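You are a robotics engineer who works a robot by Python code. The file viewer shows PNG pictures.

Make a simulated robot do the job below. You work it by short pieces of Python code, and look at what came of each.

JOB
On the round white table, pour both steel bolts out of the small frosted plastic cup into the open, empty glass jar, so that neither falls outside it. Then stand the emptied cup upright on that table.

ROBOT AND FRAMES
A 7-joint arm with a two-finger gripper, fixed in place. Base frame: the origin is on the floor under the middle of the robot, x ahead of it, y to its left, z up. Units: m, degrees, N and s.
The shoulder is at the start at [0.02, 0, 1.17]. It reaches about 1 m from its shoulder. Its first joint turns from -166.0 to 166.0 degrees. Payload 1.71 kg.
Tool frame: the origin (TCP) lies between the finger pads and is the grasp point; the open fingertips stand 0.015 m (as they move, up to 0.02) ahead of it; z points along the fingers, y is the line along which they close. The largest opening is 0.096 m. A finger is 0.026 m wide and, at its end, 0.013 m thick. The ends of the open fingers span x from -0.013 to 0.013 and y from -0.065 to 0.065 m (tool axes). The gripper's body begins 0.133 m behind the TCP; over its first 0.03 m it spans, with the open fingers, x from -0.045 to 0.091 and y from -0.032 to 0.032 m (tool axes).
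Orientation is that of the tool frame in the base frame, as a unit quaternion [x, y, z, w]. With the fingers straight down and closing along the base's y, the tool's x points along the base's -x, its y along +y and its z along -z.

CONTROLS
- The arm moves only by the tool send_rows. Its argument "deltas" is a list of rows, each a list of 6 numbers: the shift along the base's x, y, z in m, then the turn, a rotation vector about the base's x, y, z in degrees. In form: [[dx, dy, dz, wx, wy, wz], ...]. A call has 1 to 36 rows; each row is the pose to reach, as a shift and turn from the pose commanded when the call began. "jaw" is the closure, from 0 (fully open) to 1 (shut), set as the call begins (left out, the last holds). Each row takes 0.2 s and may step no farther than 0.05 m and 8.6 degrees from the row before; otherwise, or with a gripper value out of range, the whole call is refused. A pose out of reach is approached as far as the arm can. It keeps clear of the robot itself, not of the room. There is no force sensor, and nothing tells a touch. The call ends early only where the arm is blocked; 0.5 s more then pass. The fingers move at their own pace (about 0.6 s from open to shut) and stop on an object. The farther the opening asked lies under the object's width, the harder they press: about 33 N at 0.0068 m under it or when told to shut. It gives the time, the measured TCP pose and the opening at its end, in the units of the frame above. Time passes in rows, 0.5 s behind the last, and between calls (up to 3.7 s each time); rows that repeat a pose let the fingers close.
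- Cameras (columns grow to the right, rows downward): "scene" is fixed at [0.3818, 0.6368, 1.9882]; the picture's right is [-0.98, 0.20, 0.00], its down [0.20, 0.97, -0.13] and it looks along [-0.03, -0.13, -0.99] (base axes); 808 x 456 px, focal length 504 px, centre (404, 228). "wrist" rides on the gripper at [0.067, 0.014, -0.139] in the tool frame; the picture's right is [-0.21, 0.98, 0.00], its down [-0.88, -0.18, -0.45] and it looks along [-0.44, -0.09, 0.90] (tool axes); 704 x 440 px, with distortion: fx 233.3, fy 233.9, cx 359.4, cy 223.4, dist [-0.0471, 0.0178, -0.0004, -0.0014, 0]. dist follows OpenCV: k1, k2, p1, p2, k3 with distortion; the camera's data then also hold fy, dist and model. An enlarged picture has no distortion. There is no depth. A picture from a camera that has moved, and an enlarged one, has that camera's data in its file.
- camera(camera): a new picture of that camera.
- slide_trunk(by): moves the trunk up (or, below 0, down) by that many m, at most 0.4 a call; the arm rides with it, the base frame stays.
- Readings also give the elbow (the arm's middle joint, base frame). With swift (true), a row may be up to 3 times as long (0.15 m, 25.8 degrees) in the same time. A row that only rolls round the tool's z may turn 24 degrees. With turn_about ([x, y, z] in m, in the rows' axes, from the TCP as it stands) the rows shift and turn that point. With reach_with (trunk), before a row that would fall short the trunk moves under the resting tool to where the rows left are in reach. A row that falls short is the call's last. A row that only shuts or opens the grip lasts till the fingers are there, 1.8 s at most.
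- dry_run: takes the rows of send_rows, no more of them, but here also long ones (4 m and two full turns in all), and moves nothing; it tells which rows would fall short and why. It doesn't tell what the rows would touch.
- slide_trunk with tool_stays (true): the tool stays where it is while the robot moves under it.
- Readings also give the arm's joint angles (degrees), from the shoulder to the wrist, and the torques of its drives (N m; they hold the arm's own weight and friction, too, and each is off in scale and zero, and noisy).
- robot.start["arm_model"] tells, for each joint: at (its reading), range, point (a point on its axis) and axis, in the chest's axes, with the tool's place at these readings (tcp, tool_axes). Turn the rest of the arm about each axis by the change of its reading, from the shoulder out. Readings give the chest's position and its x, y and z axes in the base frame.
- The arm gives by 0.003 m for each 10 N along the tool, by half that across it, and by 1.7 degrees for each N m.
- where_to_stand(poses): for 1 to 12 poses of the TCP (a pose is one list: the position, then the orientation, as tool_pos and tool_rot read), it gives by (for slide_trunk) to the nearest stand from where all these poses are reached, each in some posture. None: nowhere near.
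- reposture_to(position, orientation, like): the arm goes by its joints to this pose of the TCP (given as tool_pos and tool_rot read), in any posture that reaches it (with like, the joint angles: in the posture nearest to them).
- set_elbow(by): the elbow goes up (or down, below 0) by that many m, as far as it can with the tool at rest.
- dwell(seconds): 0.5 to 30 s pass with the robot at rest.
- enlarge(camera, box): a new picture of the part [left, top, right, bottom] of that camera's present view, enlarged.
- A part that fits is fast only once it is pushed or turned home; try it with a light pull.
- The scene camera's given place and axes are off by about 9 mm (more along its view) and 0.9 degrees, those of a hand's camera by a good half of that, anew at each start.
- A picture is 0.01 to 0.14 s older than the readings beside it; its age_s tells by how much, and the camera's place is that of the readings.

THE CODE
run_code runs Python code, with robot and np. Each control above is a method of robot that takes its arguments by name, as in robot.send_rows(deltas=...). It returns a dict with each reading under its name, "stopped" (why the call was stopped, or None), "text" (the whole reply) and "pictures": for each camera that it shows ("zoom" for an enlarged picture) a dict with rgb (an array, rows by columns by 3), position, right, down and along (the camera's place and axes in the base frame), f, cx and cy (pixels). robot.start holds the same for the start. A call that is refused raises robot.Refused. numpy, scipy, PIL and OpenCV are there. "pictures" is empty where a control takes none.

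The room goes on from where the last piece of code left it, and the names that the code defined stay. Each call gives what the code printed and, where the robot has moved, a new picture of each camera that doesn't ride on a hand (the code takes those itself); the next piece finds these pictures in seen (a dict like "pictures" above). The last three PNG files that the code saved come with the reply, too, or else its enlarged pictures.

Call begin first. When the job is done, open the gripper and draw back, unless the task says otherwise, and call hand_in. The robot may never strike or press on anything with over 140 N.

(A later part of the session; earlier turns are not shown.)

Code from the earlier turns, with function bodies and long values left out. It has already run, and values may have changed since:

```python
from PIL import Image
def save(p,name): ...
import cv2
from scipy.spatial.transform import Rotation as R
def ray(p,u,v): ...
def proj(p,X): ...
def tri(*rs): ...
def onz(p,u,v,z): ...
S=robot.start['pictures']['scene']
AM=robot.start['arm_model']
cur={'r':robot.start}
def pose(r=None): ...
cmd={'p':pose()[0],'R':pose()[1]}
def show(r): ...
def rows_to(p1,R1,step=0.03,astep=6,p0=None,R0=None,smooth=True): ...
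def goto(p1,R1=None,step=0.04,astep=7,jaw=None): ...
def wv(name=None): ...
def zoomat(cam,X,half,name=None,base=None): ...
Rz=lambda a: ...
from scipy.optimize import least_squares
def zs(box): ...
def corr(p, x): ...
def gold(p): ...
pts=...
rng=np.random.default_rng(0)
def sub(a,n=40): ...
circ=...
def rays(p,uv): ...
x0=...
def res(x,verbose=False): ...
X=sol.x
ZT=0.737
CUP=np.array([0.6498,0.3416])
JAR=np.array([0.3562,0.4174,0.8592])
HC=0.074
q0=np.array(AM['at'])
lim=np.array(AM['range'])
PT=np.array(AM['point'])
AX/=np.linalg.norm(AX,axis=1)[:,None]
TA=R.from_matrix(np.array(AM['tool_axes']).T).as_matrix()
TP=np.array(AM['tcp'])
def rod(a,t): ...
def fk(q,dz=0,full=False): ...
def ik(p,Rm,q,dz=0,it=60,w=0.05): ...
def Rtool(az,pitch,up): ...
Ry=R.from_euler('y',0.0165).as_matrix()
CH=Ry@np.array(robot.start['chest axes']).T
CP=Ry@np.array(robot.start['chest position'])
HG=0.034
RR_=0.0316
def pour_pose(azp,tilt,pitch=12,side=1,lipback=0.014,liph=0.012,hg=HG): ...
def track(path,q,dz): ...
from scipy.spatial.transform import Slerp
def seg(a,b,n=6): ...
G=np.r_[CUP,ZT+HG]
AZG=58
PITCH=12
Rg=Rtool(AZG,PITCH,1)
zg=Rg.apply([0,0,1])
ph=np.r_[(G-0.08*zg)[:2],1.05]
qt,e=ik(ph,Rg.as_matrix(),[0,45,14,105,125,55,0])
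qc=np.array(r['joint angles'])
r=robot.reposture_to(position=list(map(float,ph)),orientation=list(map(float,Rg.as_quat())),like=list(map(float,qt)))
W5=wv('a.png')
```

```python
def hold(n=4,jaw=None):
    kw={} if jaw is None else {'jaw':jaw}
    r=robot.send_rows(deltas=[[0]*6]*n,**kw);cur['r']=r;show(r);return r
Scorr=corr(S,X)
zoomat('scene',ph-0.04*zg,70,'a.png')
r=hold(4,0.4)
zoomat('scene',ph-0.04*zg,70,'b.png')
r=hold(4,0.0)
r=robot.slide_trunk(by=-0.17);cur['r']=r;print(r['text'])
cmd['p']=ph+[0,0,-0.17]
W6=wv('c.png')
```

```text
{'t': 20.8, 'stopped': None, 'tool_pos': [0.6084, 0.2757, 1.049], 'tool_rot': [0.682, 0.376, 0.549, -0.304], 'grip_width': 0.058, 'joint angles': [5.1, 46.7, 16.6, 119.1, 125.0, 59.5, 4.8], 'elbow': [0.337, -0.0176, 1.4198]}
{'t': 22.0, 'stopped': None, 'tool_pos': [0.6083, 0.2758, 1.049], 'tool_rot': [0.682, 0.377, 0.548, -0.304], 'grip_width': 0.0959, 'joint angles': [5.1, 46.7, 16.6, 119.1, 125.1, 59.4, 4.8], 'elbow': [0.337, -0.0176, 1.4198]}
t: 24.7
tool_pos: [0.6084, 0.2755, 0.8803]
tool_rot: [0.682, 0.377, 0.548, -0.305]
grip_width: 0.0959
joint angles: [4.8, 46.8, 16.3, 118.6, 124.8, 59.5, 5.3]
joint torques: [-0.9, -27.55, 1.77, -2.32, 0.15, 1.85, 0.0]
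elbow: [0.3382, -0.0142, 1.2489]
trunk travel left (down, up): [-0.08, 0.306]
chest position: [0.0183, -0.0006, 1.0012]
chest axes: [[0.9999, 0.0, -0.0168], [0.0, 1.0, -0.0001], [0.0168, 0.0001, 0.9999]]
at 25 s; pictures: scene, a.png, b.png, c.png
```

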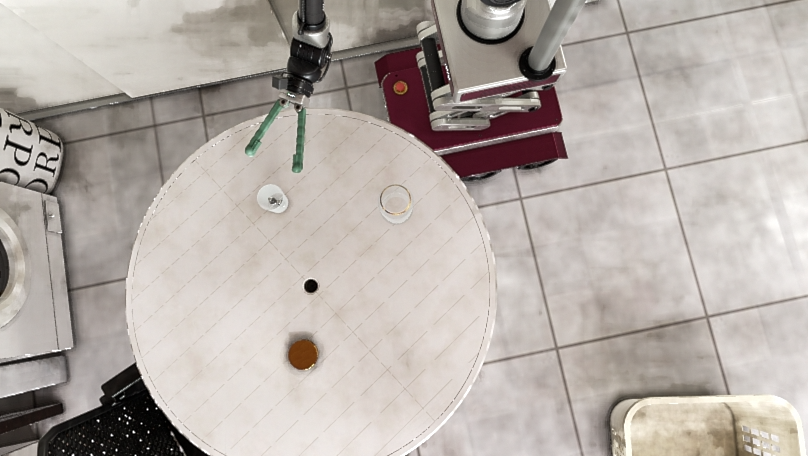

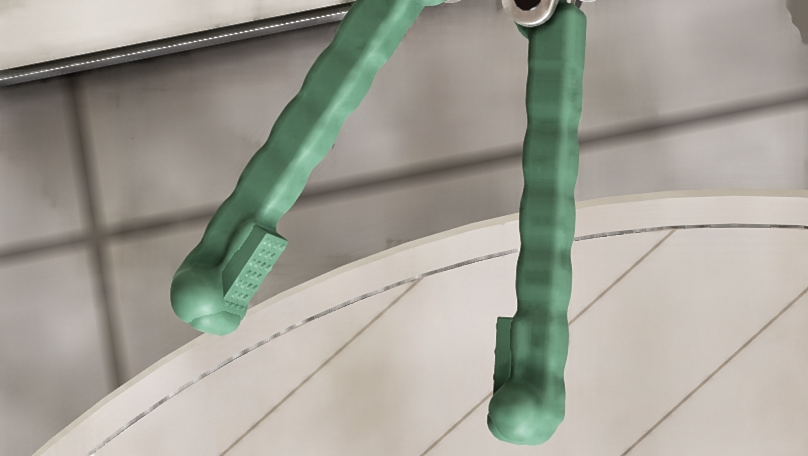

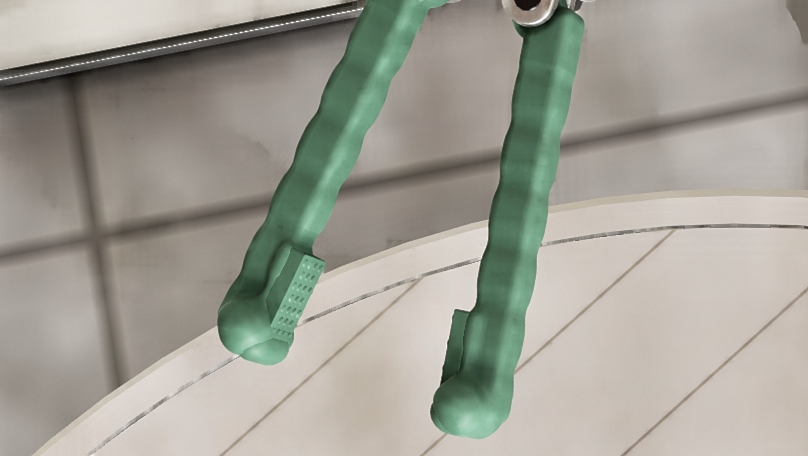

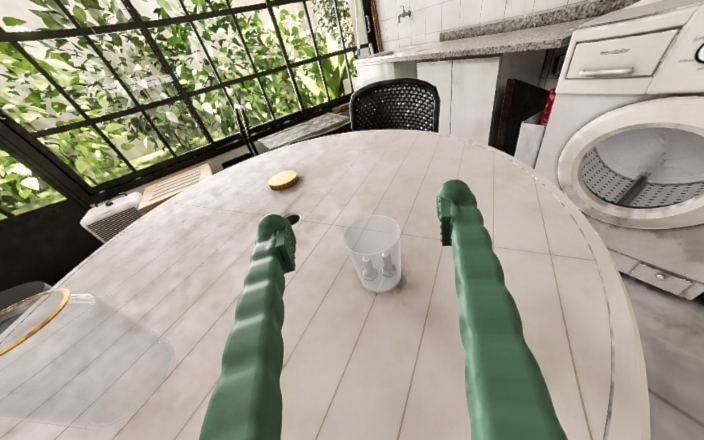

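```python
PITCH=18
Rg=Rtool(AZG,PITCH,1);zg=Rg.apply([0,0,1])
r=goto(G-0.08*zg,Rg,step=0.025)
def to_rows(path,p0=None,R0=None):
    p0=cmd['p'] if p0 is None else p0;R0=cmd['R'] if R0 is None else R0
    return [list(map(float,np.r_[p-p0,(Rr*R0.inv()).as_rotvec(degrees=True)])) for p,Rr in path]
for azp in (90,100):
    path=[(G,Rg),(G+[0,0,.15],Rg),pour_pose(azp,0,PITCH,liph=0.10)]+[pour_pose(azp,t,PITCH,liph=max(0.01,0.08-t*0.001)) for t in range(30,151,15)]
    print(robot.dry_run(deltas=to_rows(path))['text'])
    qs=track([a for i in range(len(path)-1) for a in seg(path[i],path[i+1],4)],r['joint angles'],-0.17)
    print(None if qs is None else qs[[7,-9,-1]].round(0))
W7=wv('a.png')
Zc7=zoomat('wrist',np.r_[CUP,0.775],110,'b.png')
def overlay(p,curves,name,col=(255,0,0)):
    q=corr(p,X);im=p['rgb'].copy()
    for c in curves:
        for u,v in proj(q,c):
            if abs(u)<5000 and abs(v)<5000:cv2.circle(im,(int(u),int(v)),1,col,-1)
    Image.fromarray(im).save(name)
def circle(c,r_,Rr=None,n=36):
    t=np.linspace(0,2*np.pi,n,endpoint=False);P=np.stack([r_*np.cos(t),r_*np.sin(t),0*t],1)
    return np.array(c)+(P if Rr is None else Rr.apply(P))
p,Rr=pose()
overlay(Zc7,[circle(np.r_[CUP,ZT],0.0266),circle(np.r_[CUP,ZT+HC],0.0316),p+Rr.apply([[0,s*0.048,z] for s in(-1,1) for z in(-0.02,-0.01,0,0.01,0.02)])],'b.png')
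```

```text
{'t': 26.4, 'stopped': None, 'tool_pos': [0.6094, 0.2776, 0.7943], 'tool_rot': [0.706, 0.392, 0.515, -0.287], 'grip_width': 0.0959, 'joint angles': [2.1, 55.4, 13.8, 114.8, 126.3, 57.4, 0.9], 'elbow': [0.3725, -0.0029, 1.1989]}
every row is in reach
[[  -4.   37.   27.  127.  107.   51.   12.]
 [ -21.   52.   12.  136.  132.   98. -132.]
 [ -23.   56.    9.  134.  124.  106. -163.]]
every row is in reach
[[  -3.   40.   27.  119.   90.   52.   23.]
 [  -8.   55.   22.  130.  117.   84. -130.]
 [  -9.   59.   21.  128.  108.   90. -160.]]
at 26 s; pictures: scene, a.png, b.png
```

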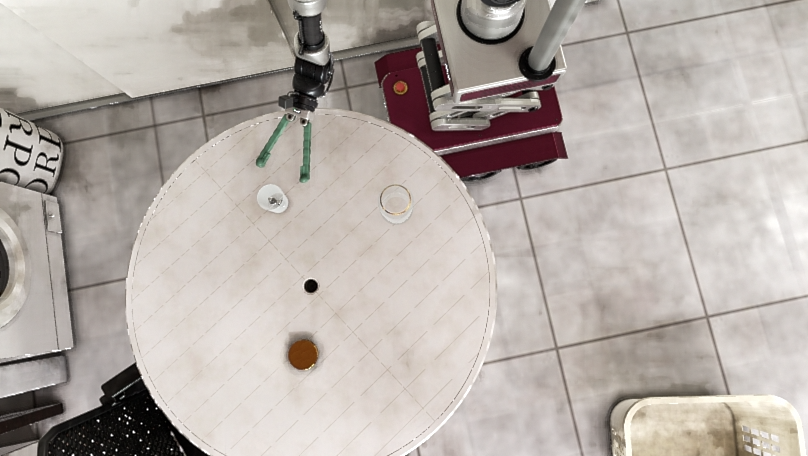

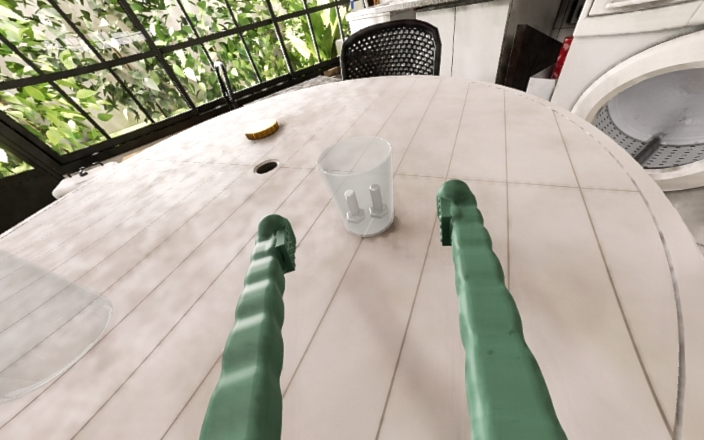

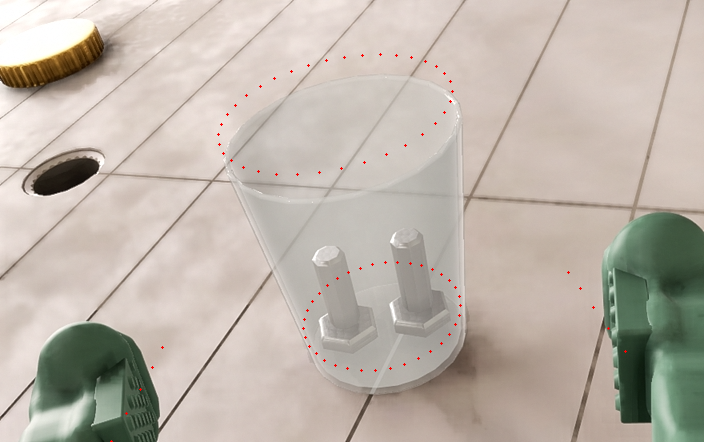

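```python
pts['B'].append((Zc7,470,198));pts['C'].append((Zc7,331,189));pts['D'].append((Zc7,222,181));pts['H'].append((Zc7,63,172));pts['H'].append((W5,317,275.5))
pts['b1'].append((Zc7,406,237));pts['b2'].append((Zc7,328,256))
circ['rim'].append((Zc7,np.array([(225,163),(250,120),(300,91),(390,75),(445,88),(462,112),(440,155),(370,190),(300,201),(250,191)])))
circ['base'].append((Zc7,np.array([(370,394),(325,382),(420,385),(455,360)])))
g5=gold(W5);g5=g5[(g5[:,0]<200)&(g5[:,1]>350)&(g5[:,0]>120)];print(len(g5))
circ['jar'].append((W5,sub(g5)-0.5))
sol=least_squares(res,X,x_scale=0.01);X=sol.x;res(X,True);print()
print(np.degrees(X[:3]),X[3:6],np.degrees(X[6:9]),X[9:12]);print(X[12:30].reshape(-1,3));print(X[30:])
zt=X[12:21].reshape(3,3)[:,2].mean()
p,Rr=pose()
overlay(Zc7,[circle(np.r_[X[34:36],zt],X[38]),circle(X[34:37],X[37]),p+Rr.apply([[0,s*0.048,z] for s in(-1,1) for z in(-0.02,-0.01,0,0.01,0.02)])],'b.png')
Zs=zoomat('scene',G-0.04*zg,60)
overlay(Zs,[circle(np.r_[X[34:36],zt],X[38]),circle(X[34:37],X[37]),p+Rr.apply([[0,s*0.048,z] for s in(-1,1) for z in(-0.02,-0.01,0,0.01,0.02)])],'c.png')
```

```text
371
B 9.4; B 0.2; B 8.4; B 10.3; B 23.2; C 9.2; C 3.0; C 7.4; C 9.5; C 19.5; D 6.1; D 5.5; D 6.6; D 7.0; D 13.8; H 4.7; H 3.1; H 2.3; H 3.5; H 3.8; H 7.0; H 0.8; b1 7.5; b1 1.8; b1 2.0; b1 3.6; b1 9.5; b2 6.9; b2 1.2; b2 2.0; b2 2.6; b2 3.7; b2 10.9; jar 1.7 -0.6; jar 2.7 -0.1; jar 2.4 0.3; jar 0.9 0.4; jar 1.4 0.0; rim 5.2 -0.4; rim 1.7 0.9; rim 1.9 0.1; rim 3.9 0.5; rim 6.7 -0.8; base 3.0 -2.1; base 2.5 7.8; base 1.1 -4.5; base 2.3 -2.1; base 0.6 -3.7; base 3.5 3.9; 
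[-1.4044 -0.893  -0.7704] [ 0.0065 -0.0117  0.0193] [0.1202 1.9094 0.7834] [-0.0444  0.0017  0.0353]
[[0.7178 0.3343 0.7606]
 [0.6895 0.3808 0.7599]
 [0.6619 0.4292 0.759 ]
 [0.6031 0.5591 0.7312]
 [0.6554 0.3356 0.7695]
 [0.6347 0.3477 0.7676]]
[0.3594 0.4175 0.85   0.0335 0.6465 0.3409 0.8055 0.0307 0.0397]
at 26 s; pictures: b.png, c.png
```

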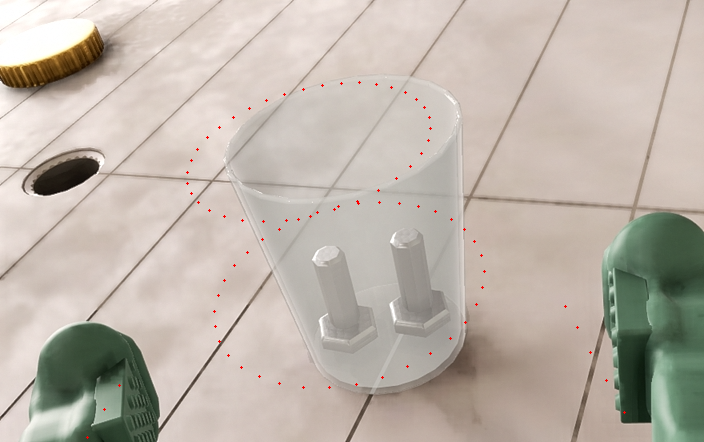

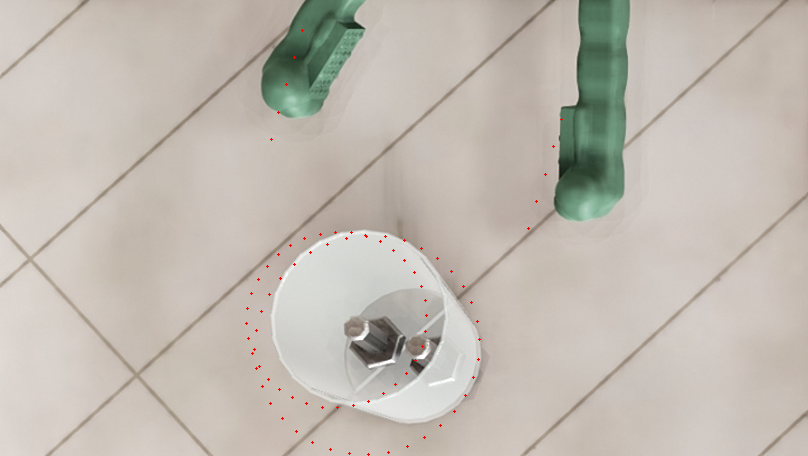

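```python
pts['B'][-1]=(Zc7,635,208);pts['C'][-1]=(Zc7,470,198);pts['D'][-1]=(Zc7,331,189)
sol=least_squares(res,x0,x_scale=0.01);X=sol.x;res(X,True);print()
print(np.degrees(X[:3]),X[3:6],np.degrees(X[6:9]),X[9:12]);print(X[12:30].reshape(-1,3));print(X[30:])
zt=X[12:21].reshape(3,3)[:,2].mean()
p,Rr=pose()
cv=[circle(np.r_[X[34:36],zt],X[38]),circle(X[34:37],X[37]),p+Rr.apply([[0,s*0.048,z] for s in(-1,1) for z in(-0.02,-0.01,0,0.01,0.02)])]
overlay(Zc7,cv,'b.png');overlay(Zs,cv,'c.png')
```

```text
B 0.3; B 0.1; B 0.5; B 0.9; B 0.5; C 0.2; C 0.8; C 0.4; C 0.6; C 0.2; D 2.1; D 0.6; D 0.5; D 1.8; D 0.4; H 0.4; H 0.2; H 0.9; H 1.7; H 1.5; H 1.1; H 1.9; b1 0.5; b1 0.2; b1 0.1; b1 0.8; b1 0.2; b2 0.4; b2 0.6; b2 0.2; b2 0.7; b2 0.9; b2 0.5; jar 0.8 0.2; jar 0.9 -0.1; jar 1.1 0.2; jar 0.9 -0.1; jar 1.1 -0.2; rim 0.4 -0.3; rim 0.5 0.0; rim 0.3 0.1; rim 0.6 0.0; rim 0.3 0.2; base 0.3 0.2; base 0.2 -0.3; base 0.3 -0.7; base 0.2 0.3; base 0.5 0.1; base 0.4 0.2; 
[-0.155   0.0294 -0.5501] [-0.0019 -0.002   0.0084] [-0.1733 -0.2808 -0.2285] [ 0.0058 -0.0036 -0.01  ]
[[0.7542 0.3279 0.7294]
 [0.7213 0.3806 0.7294]
 [0.6878 0.4333 0.7295]
 [0.6051 0.5664 0.7281]
 [0.6605 0.3355 0.7669]
 [0.6396 0.3475 0.7657]]
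[0.3561 0.4173 0.8529 0.0341 0.6501 0.3416 0.8047 0.0317 0.0264]
at 26 s; pictures: b.png, c.png
```

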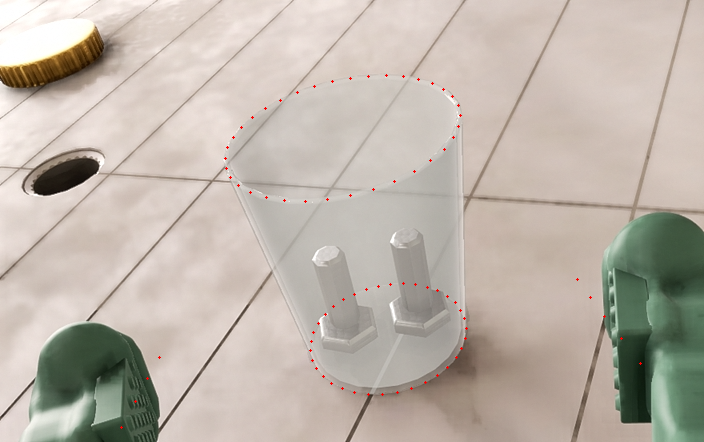

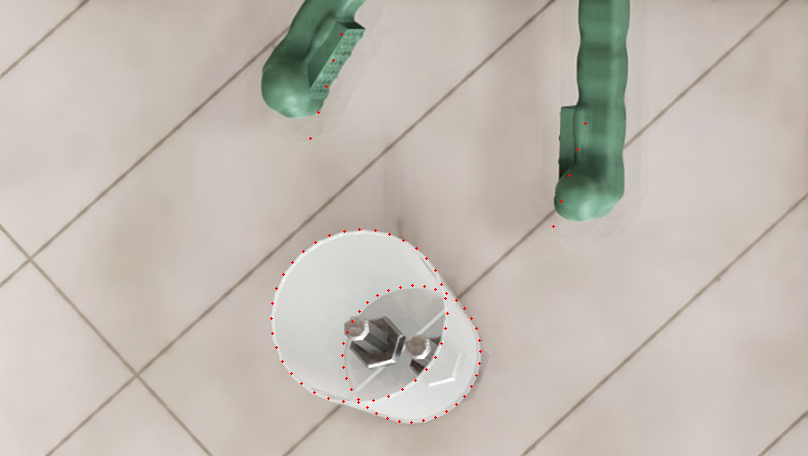

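```python
ZT=0.7295;CUP=X[34:36].copy();JAR=X[30:33].copy();HC=0.0752;RR_=0.0317;HG=0.036
G=np.r_[CUP,ZT+HG]+0.002*np.r_[zg[:2],0]
r=goto(G-0.04*zg,Rg,step=0.02)
r=goto(G,Rg,step=0.012)
print(G-pose()[0])
W8=wv('a.png')
Zc8=zoomat('wrist',np.r_[CUP,0.775],140,'b.png')
Zs=zoomat('scene',G,60,'c.png')
```

```text
{'t': 27.7, 'stopped': None, 'tool_pos': [0.6319, 0.3101, 0.7777], 'tool_rot': [0.706, 0.392, 0.515, -0.287], 'grip_width': 0.0959, 'joint angles': [-1.1, 59.2, 14.6, 108.2, 128.2, 54.6, 1.9], 'elbow': [0.3885, 0.0192, 1.1758]}
{'t': 29.3, 'stopped': None, 'tool_pos': [0.6516, 0.344, 0.765], 'tool_rot': [0.706, 0.391, 0.516, -0.287], 'grip_width': 0.0959, 'joint angles': [-4.1, 62.4, 15.4, 102.0, 129.8, 51.8, 2.9], 'elbow': [0.3899, 0.0372, 1.1568]}
[-0.0005 -0.0008  0.0005]
at 29 s; pictures: scene, a.png, b.png, c.png
```

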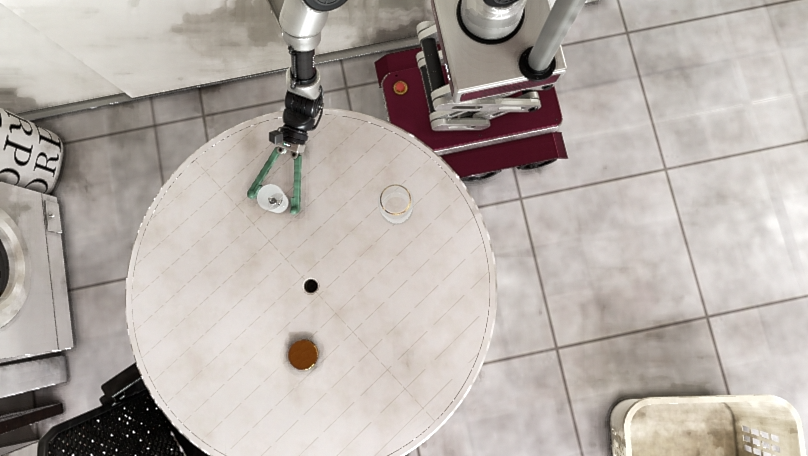

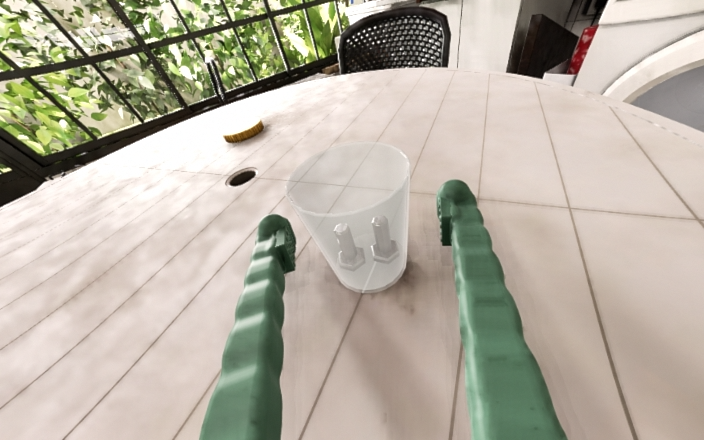

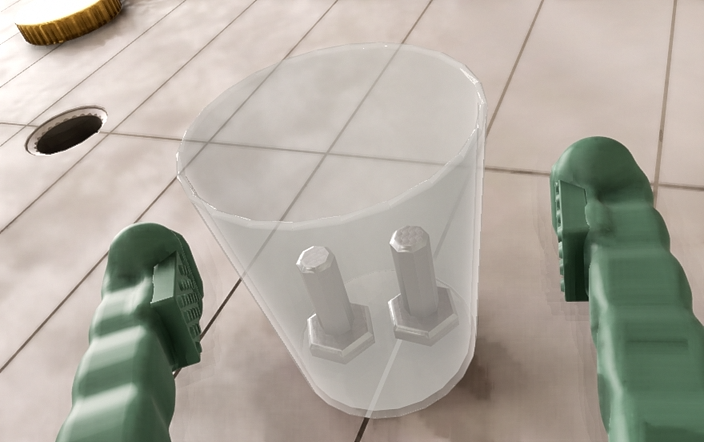

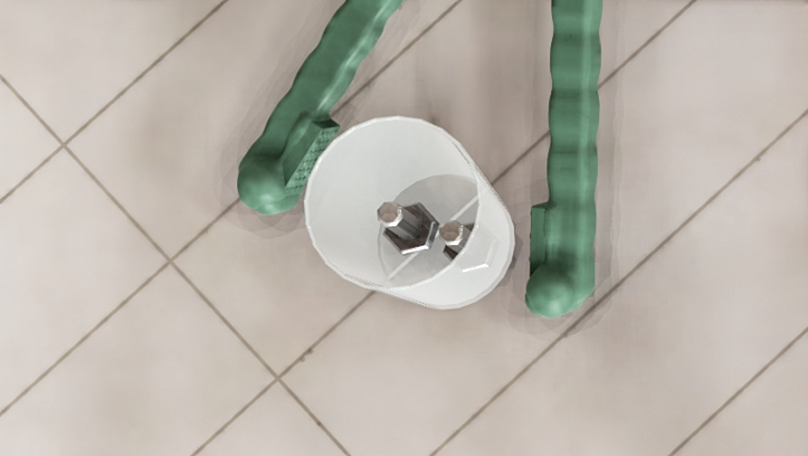

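```python
G=G+0.002*np.r_[zg[:2],0]
r=goto(G,Rg)
r=hold(4,0.32)
Zs=zoomat('scene',G,50,'a.png')
r=hold(6,0.455)
Zc9=zoomat('wrist',np.r_[CUP,0.775],140,'b.png')
Zs=zoomat('scene',G,50,'c.png')
```

```text
{'t': 30.0, 'stopped': None, 'tool_pos': [0.6522, 0.3438, 0.7635], 'tool_rot': [0.707, 0.391, 0.516, -0.286], 'grip_width': 0.0959, 'joint angles': [-4.2, 62.5, 15.4, 101.8, 129.9, 51.6, 2.9], 'elbow': [0.3885, 0.0352, 1.1556]}
{'t': 31.2, 'stopped': None, 'tool_pos': [0.6517, 0.3441, 0.7632], 'tool_rot': [0.708, 0.393, 0.513, -0.285], 'grip_width': 0.065, 'joint angles': [-4.3, 62.3, 15.4, 101.9, 130.0, 51.3, 2.9], 'elbow': [0.3938, 0.0381, 1.1565]}
{'t': 32.8, 'stopped': None, 'tool_pos': [0.6524, 0.3441, 0.7633], 'tool_rot': [0.708, 0.393, 0.513, -0.284], 'grip_width': 0.0611, 'joint angles': [-4.4, 62.3, 15.3, 101.8, 130.1, 51.2, 3.0], 'elbow': [0.393, 0.0398, 1.1564]}
at 33 s; pictures: scene, a.png, b.png, c.png
```

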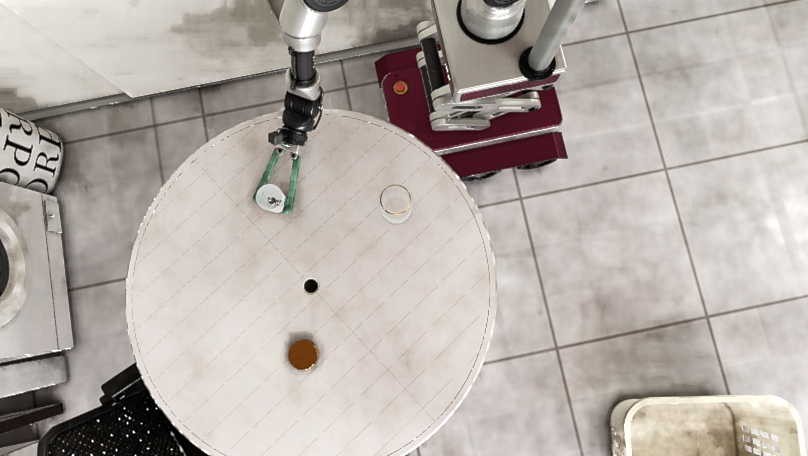

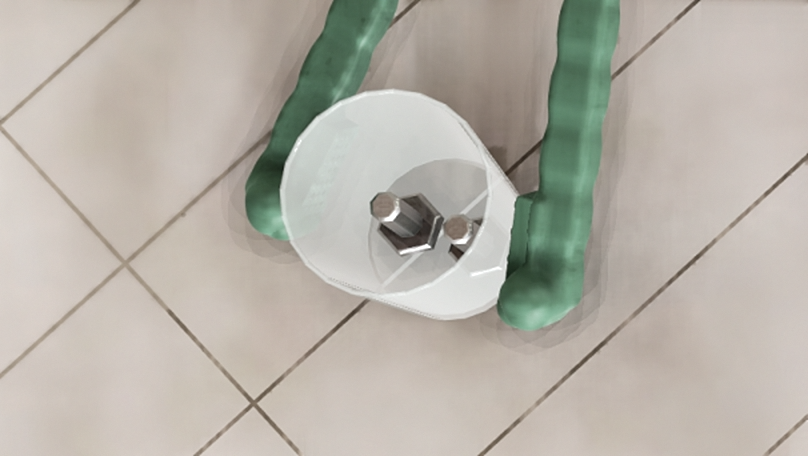

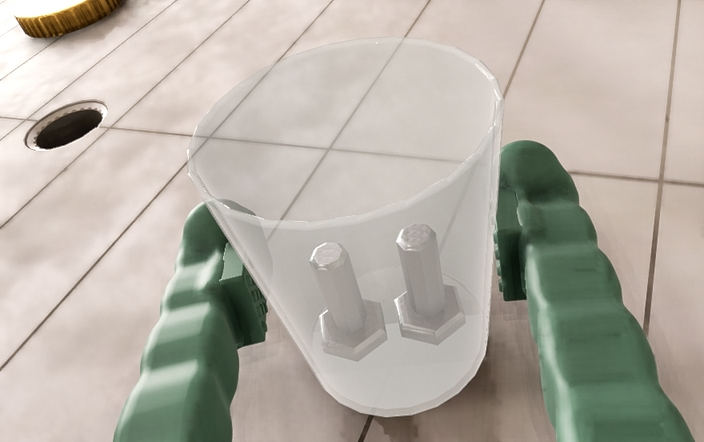

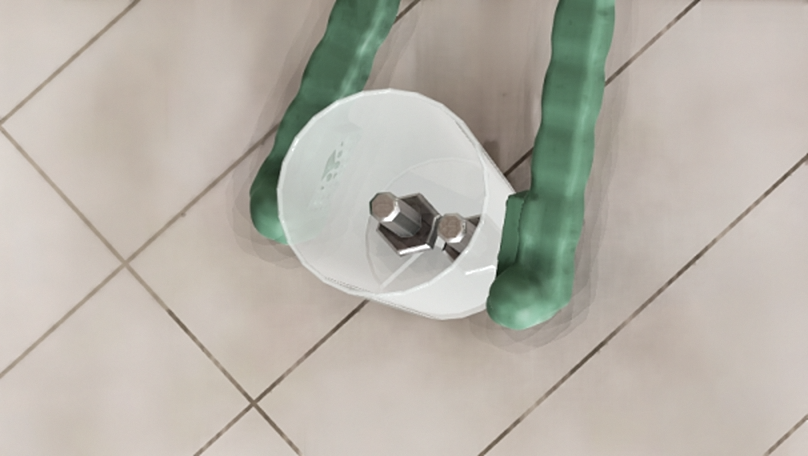

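```python
Pg,Rgm=pose();Gcmd=G.copy()
r=goto(G+[0,0,0.03],Rg,step=0.008)
Zc10=zoomat('wrist',np.r_[CUP,0.775+0.03],140,'a.png')
r=goto(G+[0,0,0.16],Rg,step=0.02)
W11=wv('c.png')
Zc11=zoomat('wrist',np.r_[CUP,0.775+0.16],140,'b.png')
```

```text
{'t': 34.4, 'stopped': None, 'tool_pos': [0.6522, 0.3454, 0.7945], 'tool_rot': [0.708, 0.392, 0.513, -0.285], 'grip_width': 0.0611, 'joint angles': [-4.0, 58.4, 16.0, 103.5, 129.7, 49.5, 4.8], 'elbow': [0.3818, 0.035, 1.1824]}
{'t': 36.6, 'stopped': None, 'tool_pos': [0.6522, 0.3474, 0.9247], 'tool_rot': [0.709, 0.393, 0.512, -0.284], 'grip_width': 0.0611, 'joint angles': [-1.7, 42.8, 19.5, 106.8, 124.2, 41.3, 17.5], 'elbow': [0.3186, 0.021, 1.2716]}
at 37 s; pictures: scene, a.png, c.png, b.png
```

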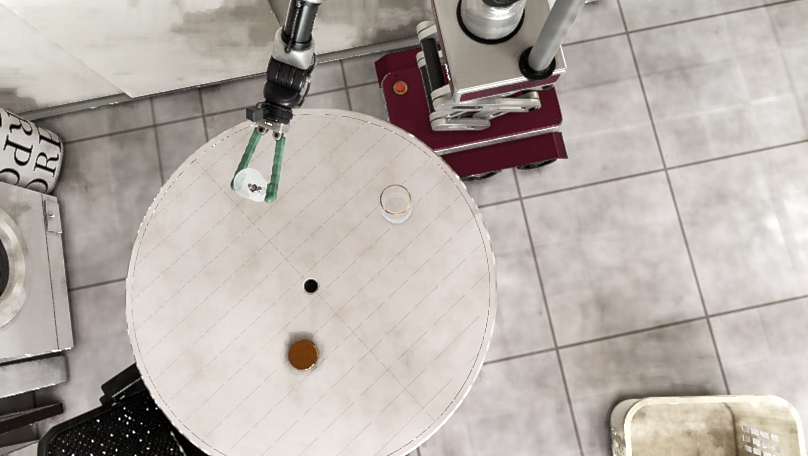

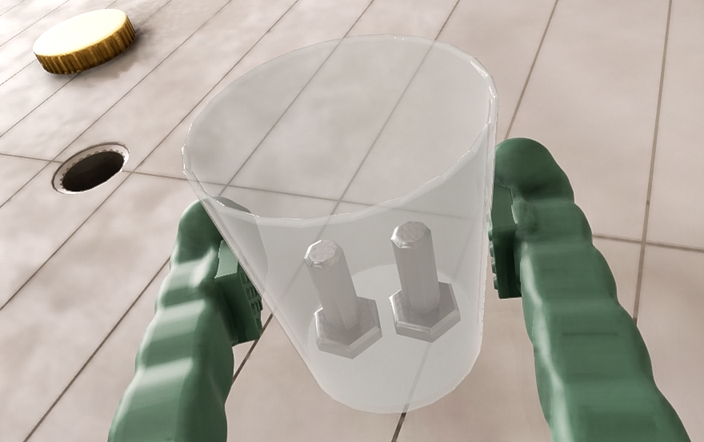

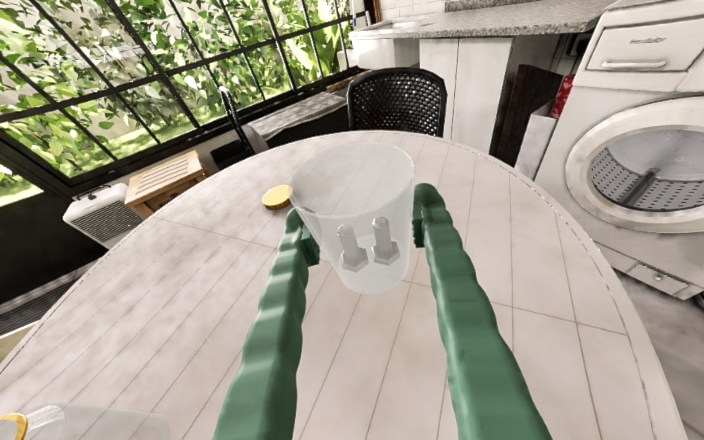

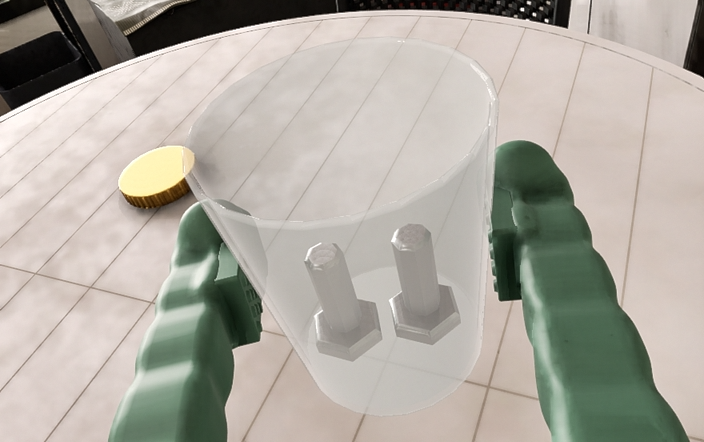

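```python
def fitcup(obs,c0,u0):
    # obs: list of (pic, 'rim'/'base', uv); returns rim centre, axis
    def rs(y):
        c=y[:3];u=R.from_rotvec(y[3:6]).apply(u0);o_=[y[3:6]/0.1]
        for p,k,uv in obs:
            q=corr(p,X);d=rays(q,uv);o=q['position'];cc=c if k=='rim' else c-HC*u
            P=o+d*(((cc-o)@u)/(d@u))[:,None]
            o_.append((np.linalg.norm(P-cc,axis=1)-(RR_ if k=='rim' else 0.0264))/0.001)
        return np.concatenate(o_)
    s=least_squares(rs,np.r_[c0,0,0,0],x_scale=0.01);return s.x[:3],R.from_rotvec(s.x[3:6]).apply(u0),np.abs(s.fun).max()
p,Rr=pose()
c,u,e=fitcup([(Zc11,'rim',np.array([(184,152),(215,95),(280,55),(380,37),(450,51),(496,100),(470,160),(400,202),(300,226),(220,204)])),(Zc11,'base',np.array([(385,416),(335,402),(440,402),(470,375)]))],p+[0,0,0.04],np.array([0,0,1.]))
print(c-p,u,e)
rimT=Rr.inv().apply(c-p);axT=Rr.inv().apply(u);print(rimT,axT)
print('at grasp',Rgm.inv().apply(np.r_[CUP,ZT+HC]-Pg),Rgm.inv().apply([0,0,1]))
AZP=100
def pour_pose(tilt,lipback,liph,azp=None,side=0):
    azp=AZP if azp is None else azp
    a=np.radians(azp);l=np.array([-np.sin(a),np.cos(a),0]);f=np.array([np.cos(a),np.sin(a),0])
    Rt=R.from_rotvec(np.cross([0,0,1],l)*np.radians(tilt));R0=Rtool(azp,PITCH,1)
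    lipT=rimT+R0.inv().apply(l)*RR_
    Rr=Rt*R0
    return JAR-l*lipback+f*side+[0,0,liph]-Rr.apply(lipT),Rr
p1,R1=pour_pose(0,0.06,0.11);print(p1)
r=goto(p1,R1,step=0.025,astep=4)
W12=wv('a.png')
Zj12=zoomat('wrist',JAR-[0,0,0.04],130,'b.png')
```

```text
[-0.0005 -0.005   0.0412] [ 0.0119 -0.0073  0.9999] 1.1672019163956464
[ 0.0377  0.0022 -0.0173] [ 0.9493  0.0137 -0.3142]
at grasp [ 0.0383 -0.0006 -0.0161] [ 0.9501  0.0011 -0.312 ]
[0.4434 0.4376 0.9217]
{'t': 40.3, 'stopped': None, 'tool_pos': [0.4439, 0.4373, 0.9204], 'tool_rot': [0.52, 0.621, 0.375, -0.451], 'grip_width': 0.0611, 'joint angles': [-4.9, 43.3, 25.2, 110.0, 84.1, 52.7, 30.9], 'elbow': [0.3222, 0.0433, 1.2696]}
at 40 s; pictures: scene, a.png, b.png
```

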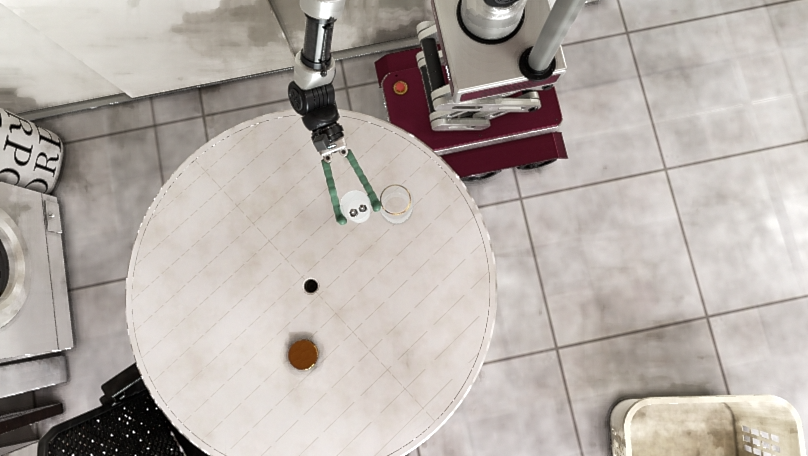

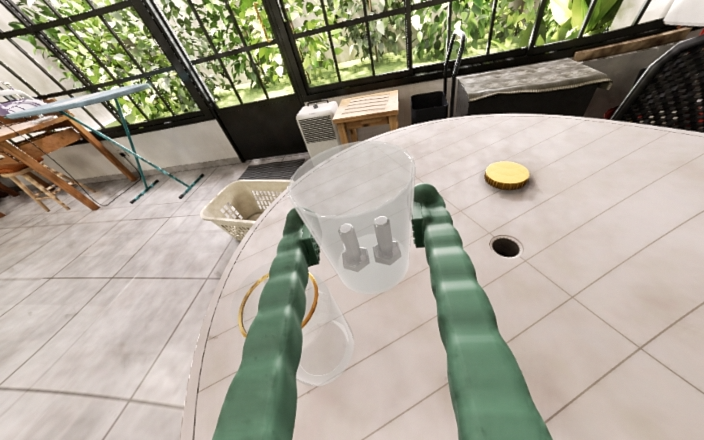

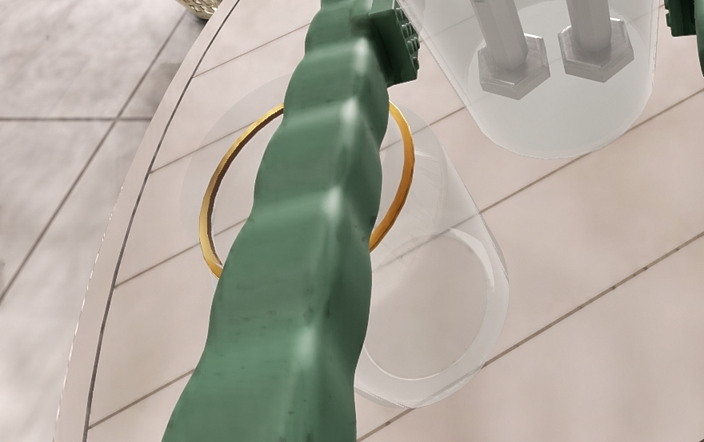

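```python
overlay(Zj12,[circle(JAR,0.0341),circle(np.r_[JAR[:2],ZT],0.038)],'a.png')
def cup_pts():
    Rc=R.align_vectors([axT],[[0,0,1]])[0]
    return np.concatenate([circle(rimT-axT*h,RR_-(RR_-0.0264)*h/HC,Rc,48) for h in np.linspace(0,HC,26)])
CPT=cup_pts()
FP=np.concatenate([np.linspace([0,s*0.040,0.005],[0,s*0.022,-0.133],50) for s in(-1,1)])
def djar(P):
    rr=np.linalg.norm(P[:,:2]-JAR[:2],axis=1);z=P[:,2]-JAR[2]
    d1=np.hypot(np.maximum(0,np.maximum(0.030-rr,rr-0.036)),np.maximum(0,z-0.002))
    d2=np.hypot(np.maximum(0,np.maximum(0.030-rr,rr-0.043)),np.maximum(0,z+0.008))
    return np.minimum(d1,d2)
def clear(p,Rr):
    return djar(p+Rr.apply(CPT)).min(),djar(p+Rr.apply(FP)).min()-0.0135
for t in (45,60,70,80,90,100,110,120,130,140,150):
    print(t,[ (h,tuple((np.array(clear(*pour_pose(t,0.014,h/1000)))*1000).round(0).astype(int).tolist())) for h in(5,10,15,20,25,30,40,50)])
```

```text
45 [(5, (0, -14)), (10, (0, -14)), (15, (0, -14)), (20, (0, -14)), (25, (3, -14)), (30, (6, -14)), (40, (14, -12)), (50, (21, -3))]
60 [(5, (0, -14)), (10, (0, -14)), (15, (2, -14)), (20, (6, -13)), (25, (11, -9)), (30, (15, -6)), (40, (24, -1)), (50, (33, 7))]
70 [(5, (0, -10)), (10, (1, -10)), (15, (6, -9)), (20, (11, -6)), (25, (16, -2)), (30, (21, 0)), (40, (30, 6)), (50, (40, 15))]
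80 [(5, (1, -7)), (10, (5, -6)), (15, (10, -3)), (20, (15, 1)), (25, (20, 3)), (30, (25, 6)), (40, (35, 13)), (50, (45, 22))]
90 [(5, (4, -4)), (10, (9, 0)), (15, (14, 3)), (20, (19, 5)), (25, (24, 8)), (30, (29, 12)), (40, (39, 20)), (50, (49, 29))]
100 [(5, (7, 1)), (10, (12, 4)), (15, (16, 6)), (20, (21, 10)), (25, (26, 13)), (30, (31, 18)), (40, (41, 27)), (50, (50, 36))]
110 [(5, (9, 4)), (10, (14, 7)), (15, (18, 10)), (20, (23, 14)), (25, (27, 19)), (30, (32, 23)), (40, (41, 32)), (50, (51, 42))]
120 [(5, (11, 6)), (10, (15, 10)), (15, (19, 14)), (20, (24, 19)), (25, (28, 23)), (30, (32, 28)), (40, (41, 37)), (50, (51, 47))]
130 [(5, (11, 9)), (10, (15, 14)), (15, (19, 18)), (20, (23, 23)), (25, (28, 27)), (30, (32, 32)), (40, (41, 42)), (50, (50, 51))]
140 [(5, (11, 12)), (10, (15, 17)), (15, (19, 21)), (20, (23, 26)), (25, (27, 31)), (30, (32, 35)), (40, (41, 45)), (50, (50, 55))]
150 [(5, (10, 14)), (10, (14, 19)), (15, (18, 24)), (20, (23, 28)), (25, (27, 33)), (30, (32, 38)), (40, (41, 47)), (50, (50, 57))]
at 40 s; pictures: a.png
```

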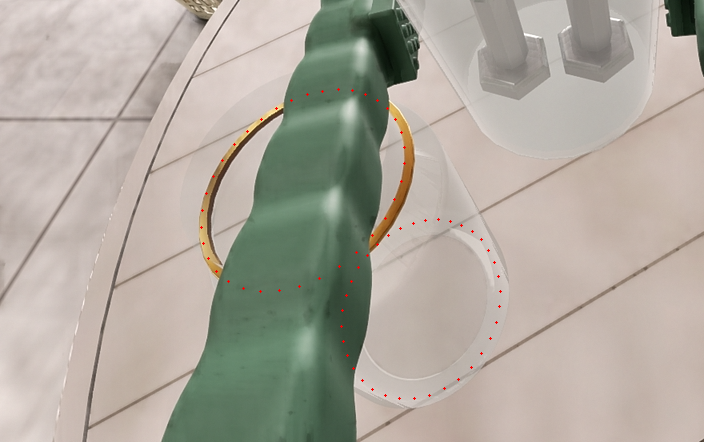

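```python
TT=[0,30,45,60,70,80,90,100,110,120,130,140,150]
LH=[0.11,0.085,0.068,0.054,0.044,0.034,0.025,0.017,0.011,0.007,0.005,0.004,0.004]
LB=[0.06,0.028,0.018,0.015,0.015,0.015,0.015,0.015,0.015,0.014,0.013,0.012,0.011]
def pp(t):return pour_pose(t,np.interp(t,TT,LB),np.interp(t,TT,LH))
print([(t,(np.array(clear(*pp(t)))*1000).round(0).tolist()) for t in range(0,151,10)])
def run_path(path,jaw=None):
    r=robot.send_rows(deltas=to_rows(path));cur['r']=r
    if r['stopped']:print('STOPPED',r['text']);cmd['p'],cmd['R']=pose(r)
    else:cmd['p'],cmd['R']=path[-1]
    show(r);return r
print(robot.dry_run(deltas=to_rows([pp(t) for t in range(10,151,10)]))['text'])
s=np.arange(1,31)/30;s=s*s*(3-2*s)
r=run_path([pp(75*a) for a in s])
def state():
    p,Rr=pose();c=p+Rr.apply(rimT);u=Rr.apply(axT);dn=np.array([0,0,-1.])+u*u[2];dn/=np.linalg.norm(dn)
    print('tilt',np.degrees(np.arccos(u[2])).round(1),'lip-jar',c+RR_*dn-JAR,'clear',np.array(clear(p,Rr)))
state()
W13=wv('a.png')
Z13=zoomat('wrist',JAR+[0.02,0,0.035],150,'b.png')
Zs13=zoomat('scene',JAR+[0.03,0,0.02],60,'c.png')
```

```text
[(0, [44.0, 53.0]), (10, [41.0, 43.0]), (20, [39.0, 35.0]), (30, [39.0, 28.0]), (40, [38.0, 19.0]), (50, [38.0, 14.0]), (60, [37.0, 11.0]), (70, [34.0, 10.0]), (80, [29.0, 9.0]), (90, [24.0, 9.0]), (100, [18.0, 8.0]), (110, [14.0, 8.0]), (120, [13.0, 8.0]), (130, [12.0, 9.0]), (140, [10.0, 10.0]), (150, [9.0, 13.0])]
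every row is in reach
{'t': 46.4, 'stopped': None, 'tool_pos': [0.4164, 0.432, 0.9093], 'tool_rot': [0.14, 0.721, 0.677, -0.042], 'grip_width': 0.0611, 'joint angles': [-8.3, 46.5, 22.8, 128.4, 121.5, 67.9, -78.8], 'elbow': [0.3335, 0.0614, 1.2507]}
tilt 74.0 lip-jar [0.014  0.0016 0.0388] clear [0.0315 0.0091]
at 46 s; pictures: scene, a.png, b.png, c.png
```

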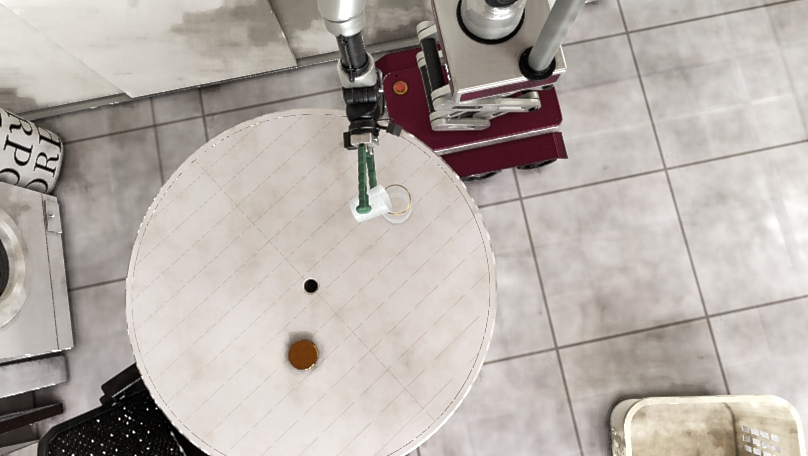

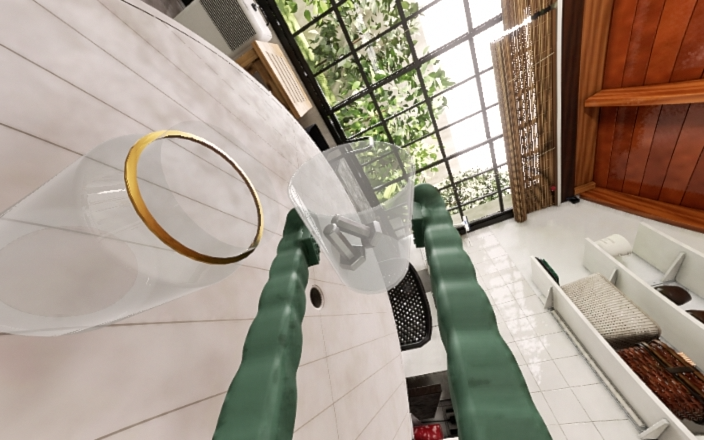

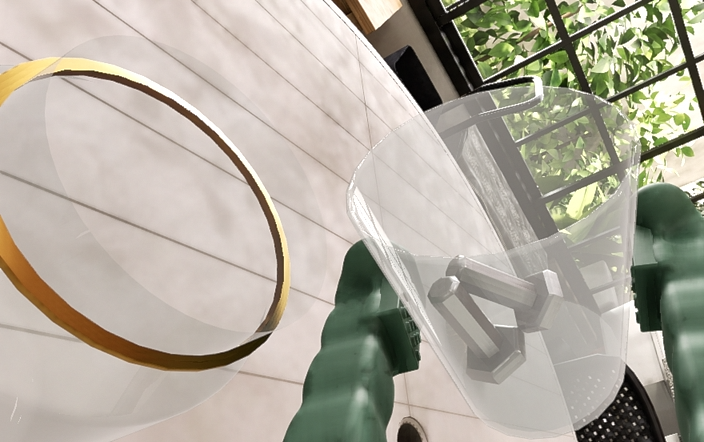

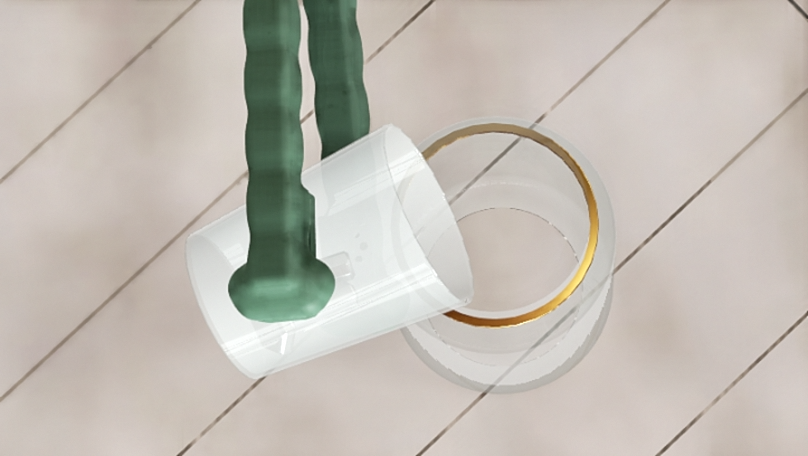

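```python
s=np.arange(1,13)/12;s=s*s*(3-2*s)
r=run_path([pp(75+17*a) for a in s]);state()
def look(pref=''):
    p,Rr=pose();Rc=Rr*R.align_vectors([axT],[[0,0,1]])[0]
    cv=[circle(JAR,0.0341),circle(p+Rr.apply(rimT),RR_,Rc)]
    W=wv('a.png')
    Z=zoomat('wrist',JAR+[0.015,0,0.02],170);overlay(Z,cv,'b.png')
    Zs=zoomat('scene',JAR+[0.03,0,0.02],60);overlay(Zs,cv,'c.png')
    return W,Z,Zs
L14=look()
```

```text
{'t': 49.2, 'stopped': None, 'tool_pos': [0.4083, 0.4308, 0.9073], 'tool_rot': [0.038, 0.703, 0.707, 0.062], 'grip_width': 0.0611, 'joint angles': [-10.3, 49.8, 20.6, 129.2, 122.2, 75.9, -98.6], 'elbow': [0.3437, 0.0743, 1.235]}
tilt 91.2 lip-jar [0.0131 0.0018 0.0235] clear [0.0229 0.0079]
at 49 s; pictures: scene, a.png, b.png, c.png
```

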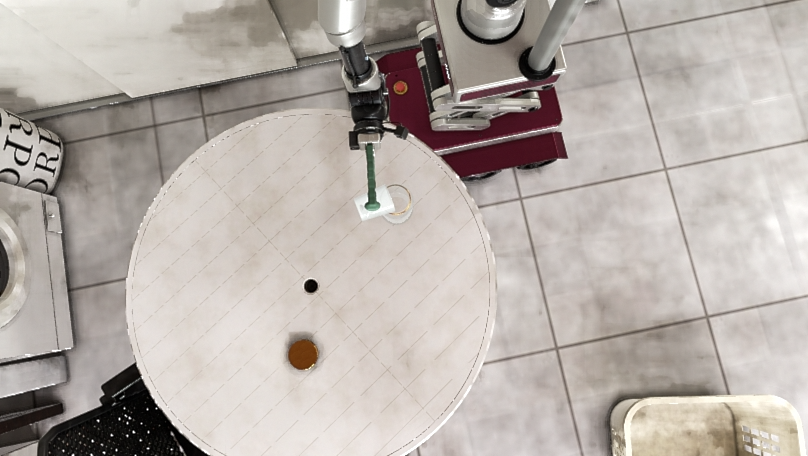

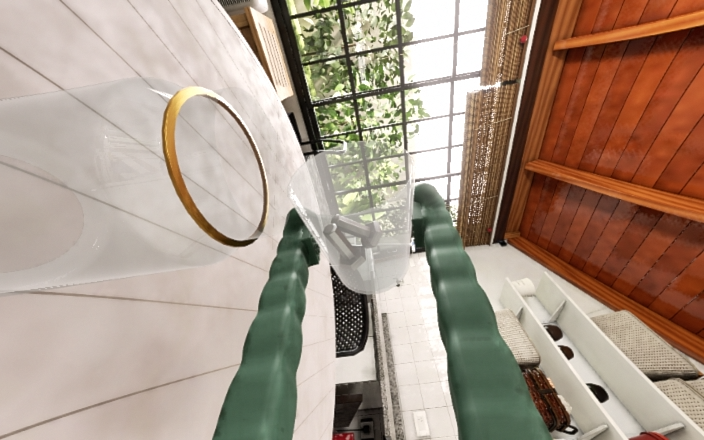

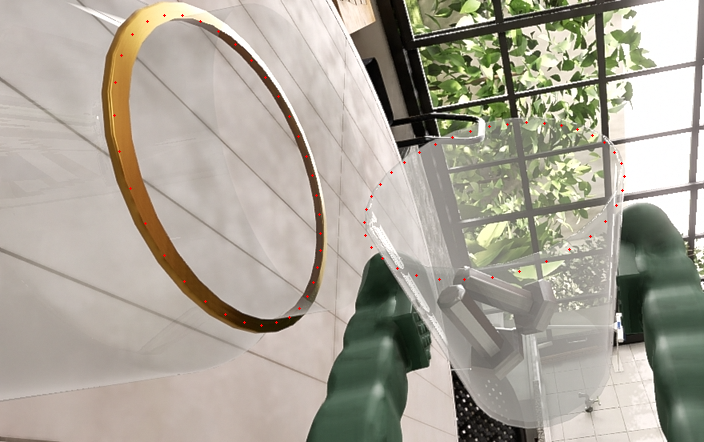

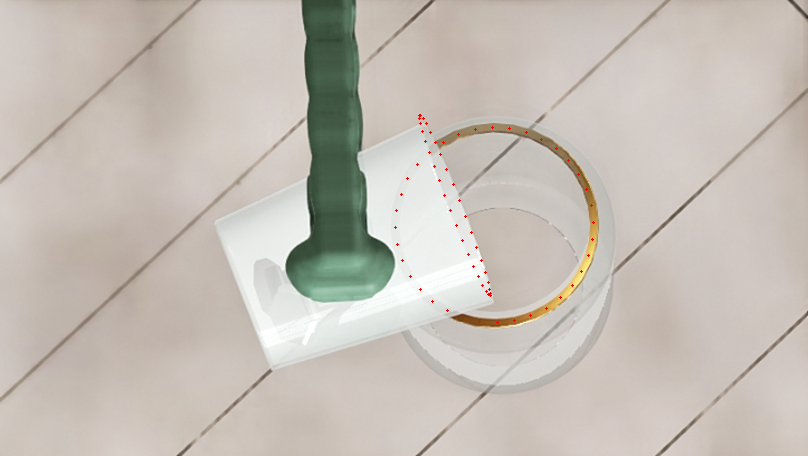

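```python
s=np.arange(1,21)/20;s=0.5*s+0.5*s*s*(3-2*s)
r=run_path([pp(92+20*a) for a in s]+[pp(112)]*3);state()
L15=look()
```

```text
{'t': 53.8, 'stopped': None, 'tool_pos': [0.396, 0.4286, 0.9065], 'tool_rot': [-0.082, 0.66, 0.724, 0.18], 'grip_width': 0.0611, 'joint angles': [-12.2, 53.7, 18.1, 128.9, 120.0, 84.7, -120.2], 'elbow': [0.3545, 0.0853, 1.2108]}
tilt 111.2 lip-jar [0.0136 0.0019 0.0107] clear [0.0148 0.0082]
at 54 s; pictures: scene, a.png, b.png, c.png
```

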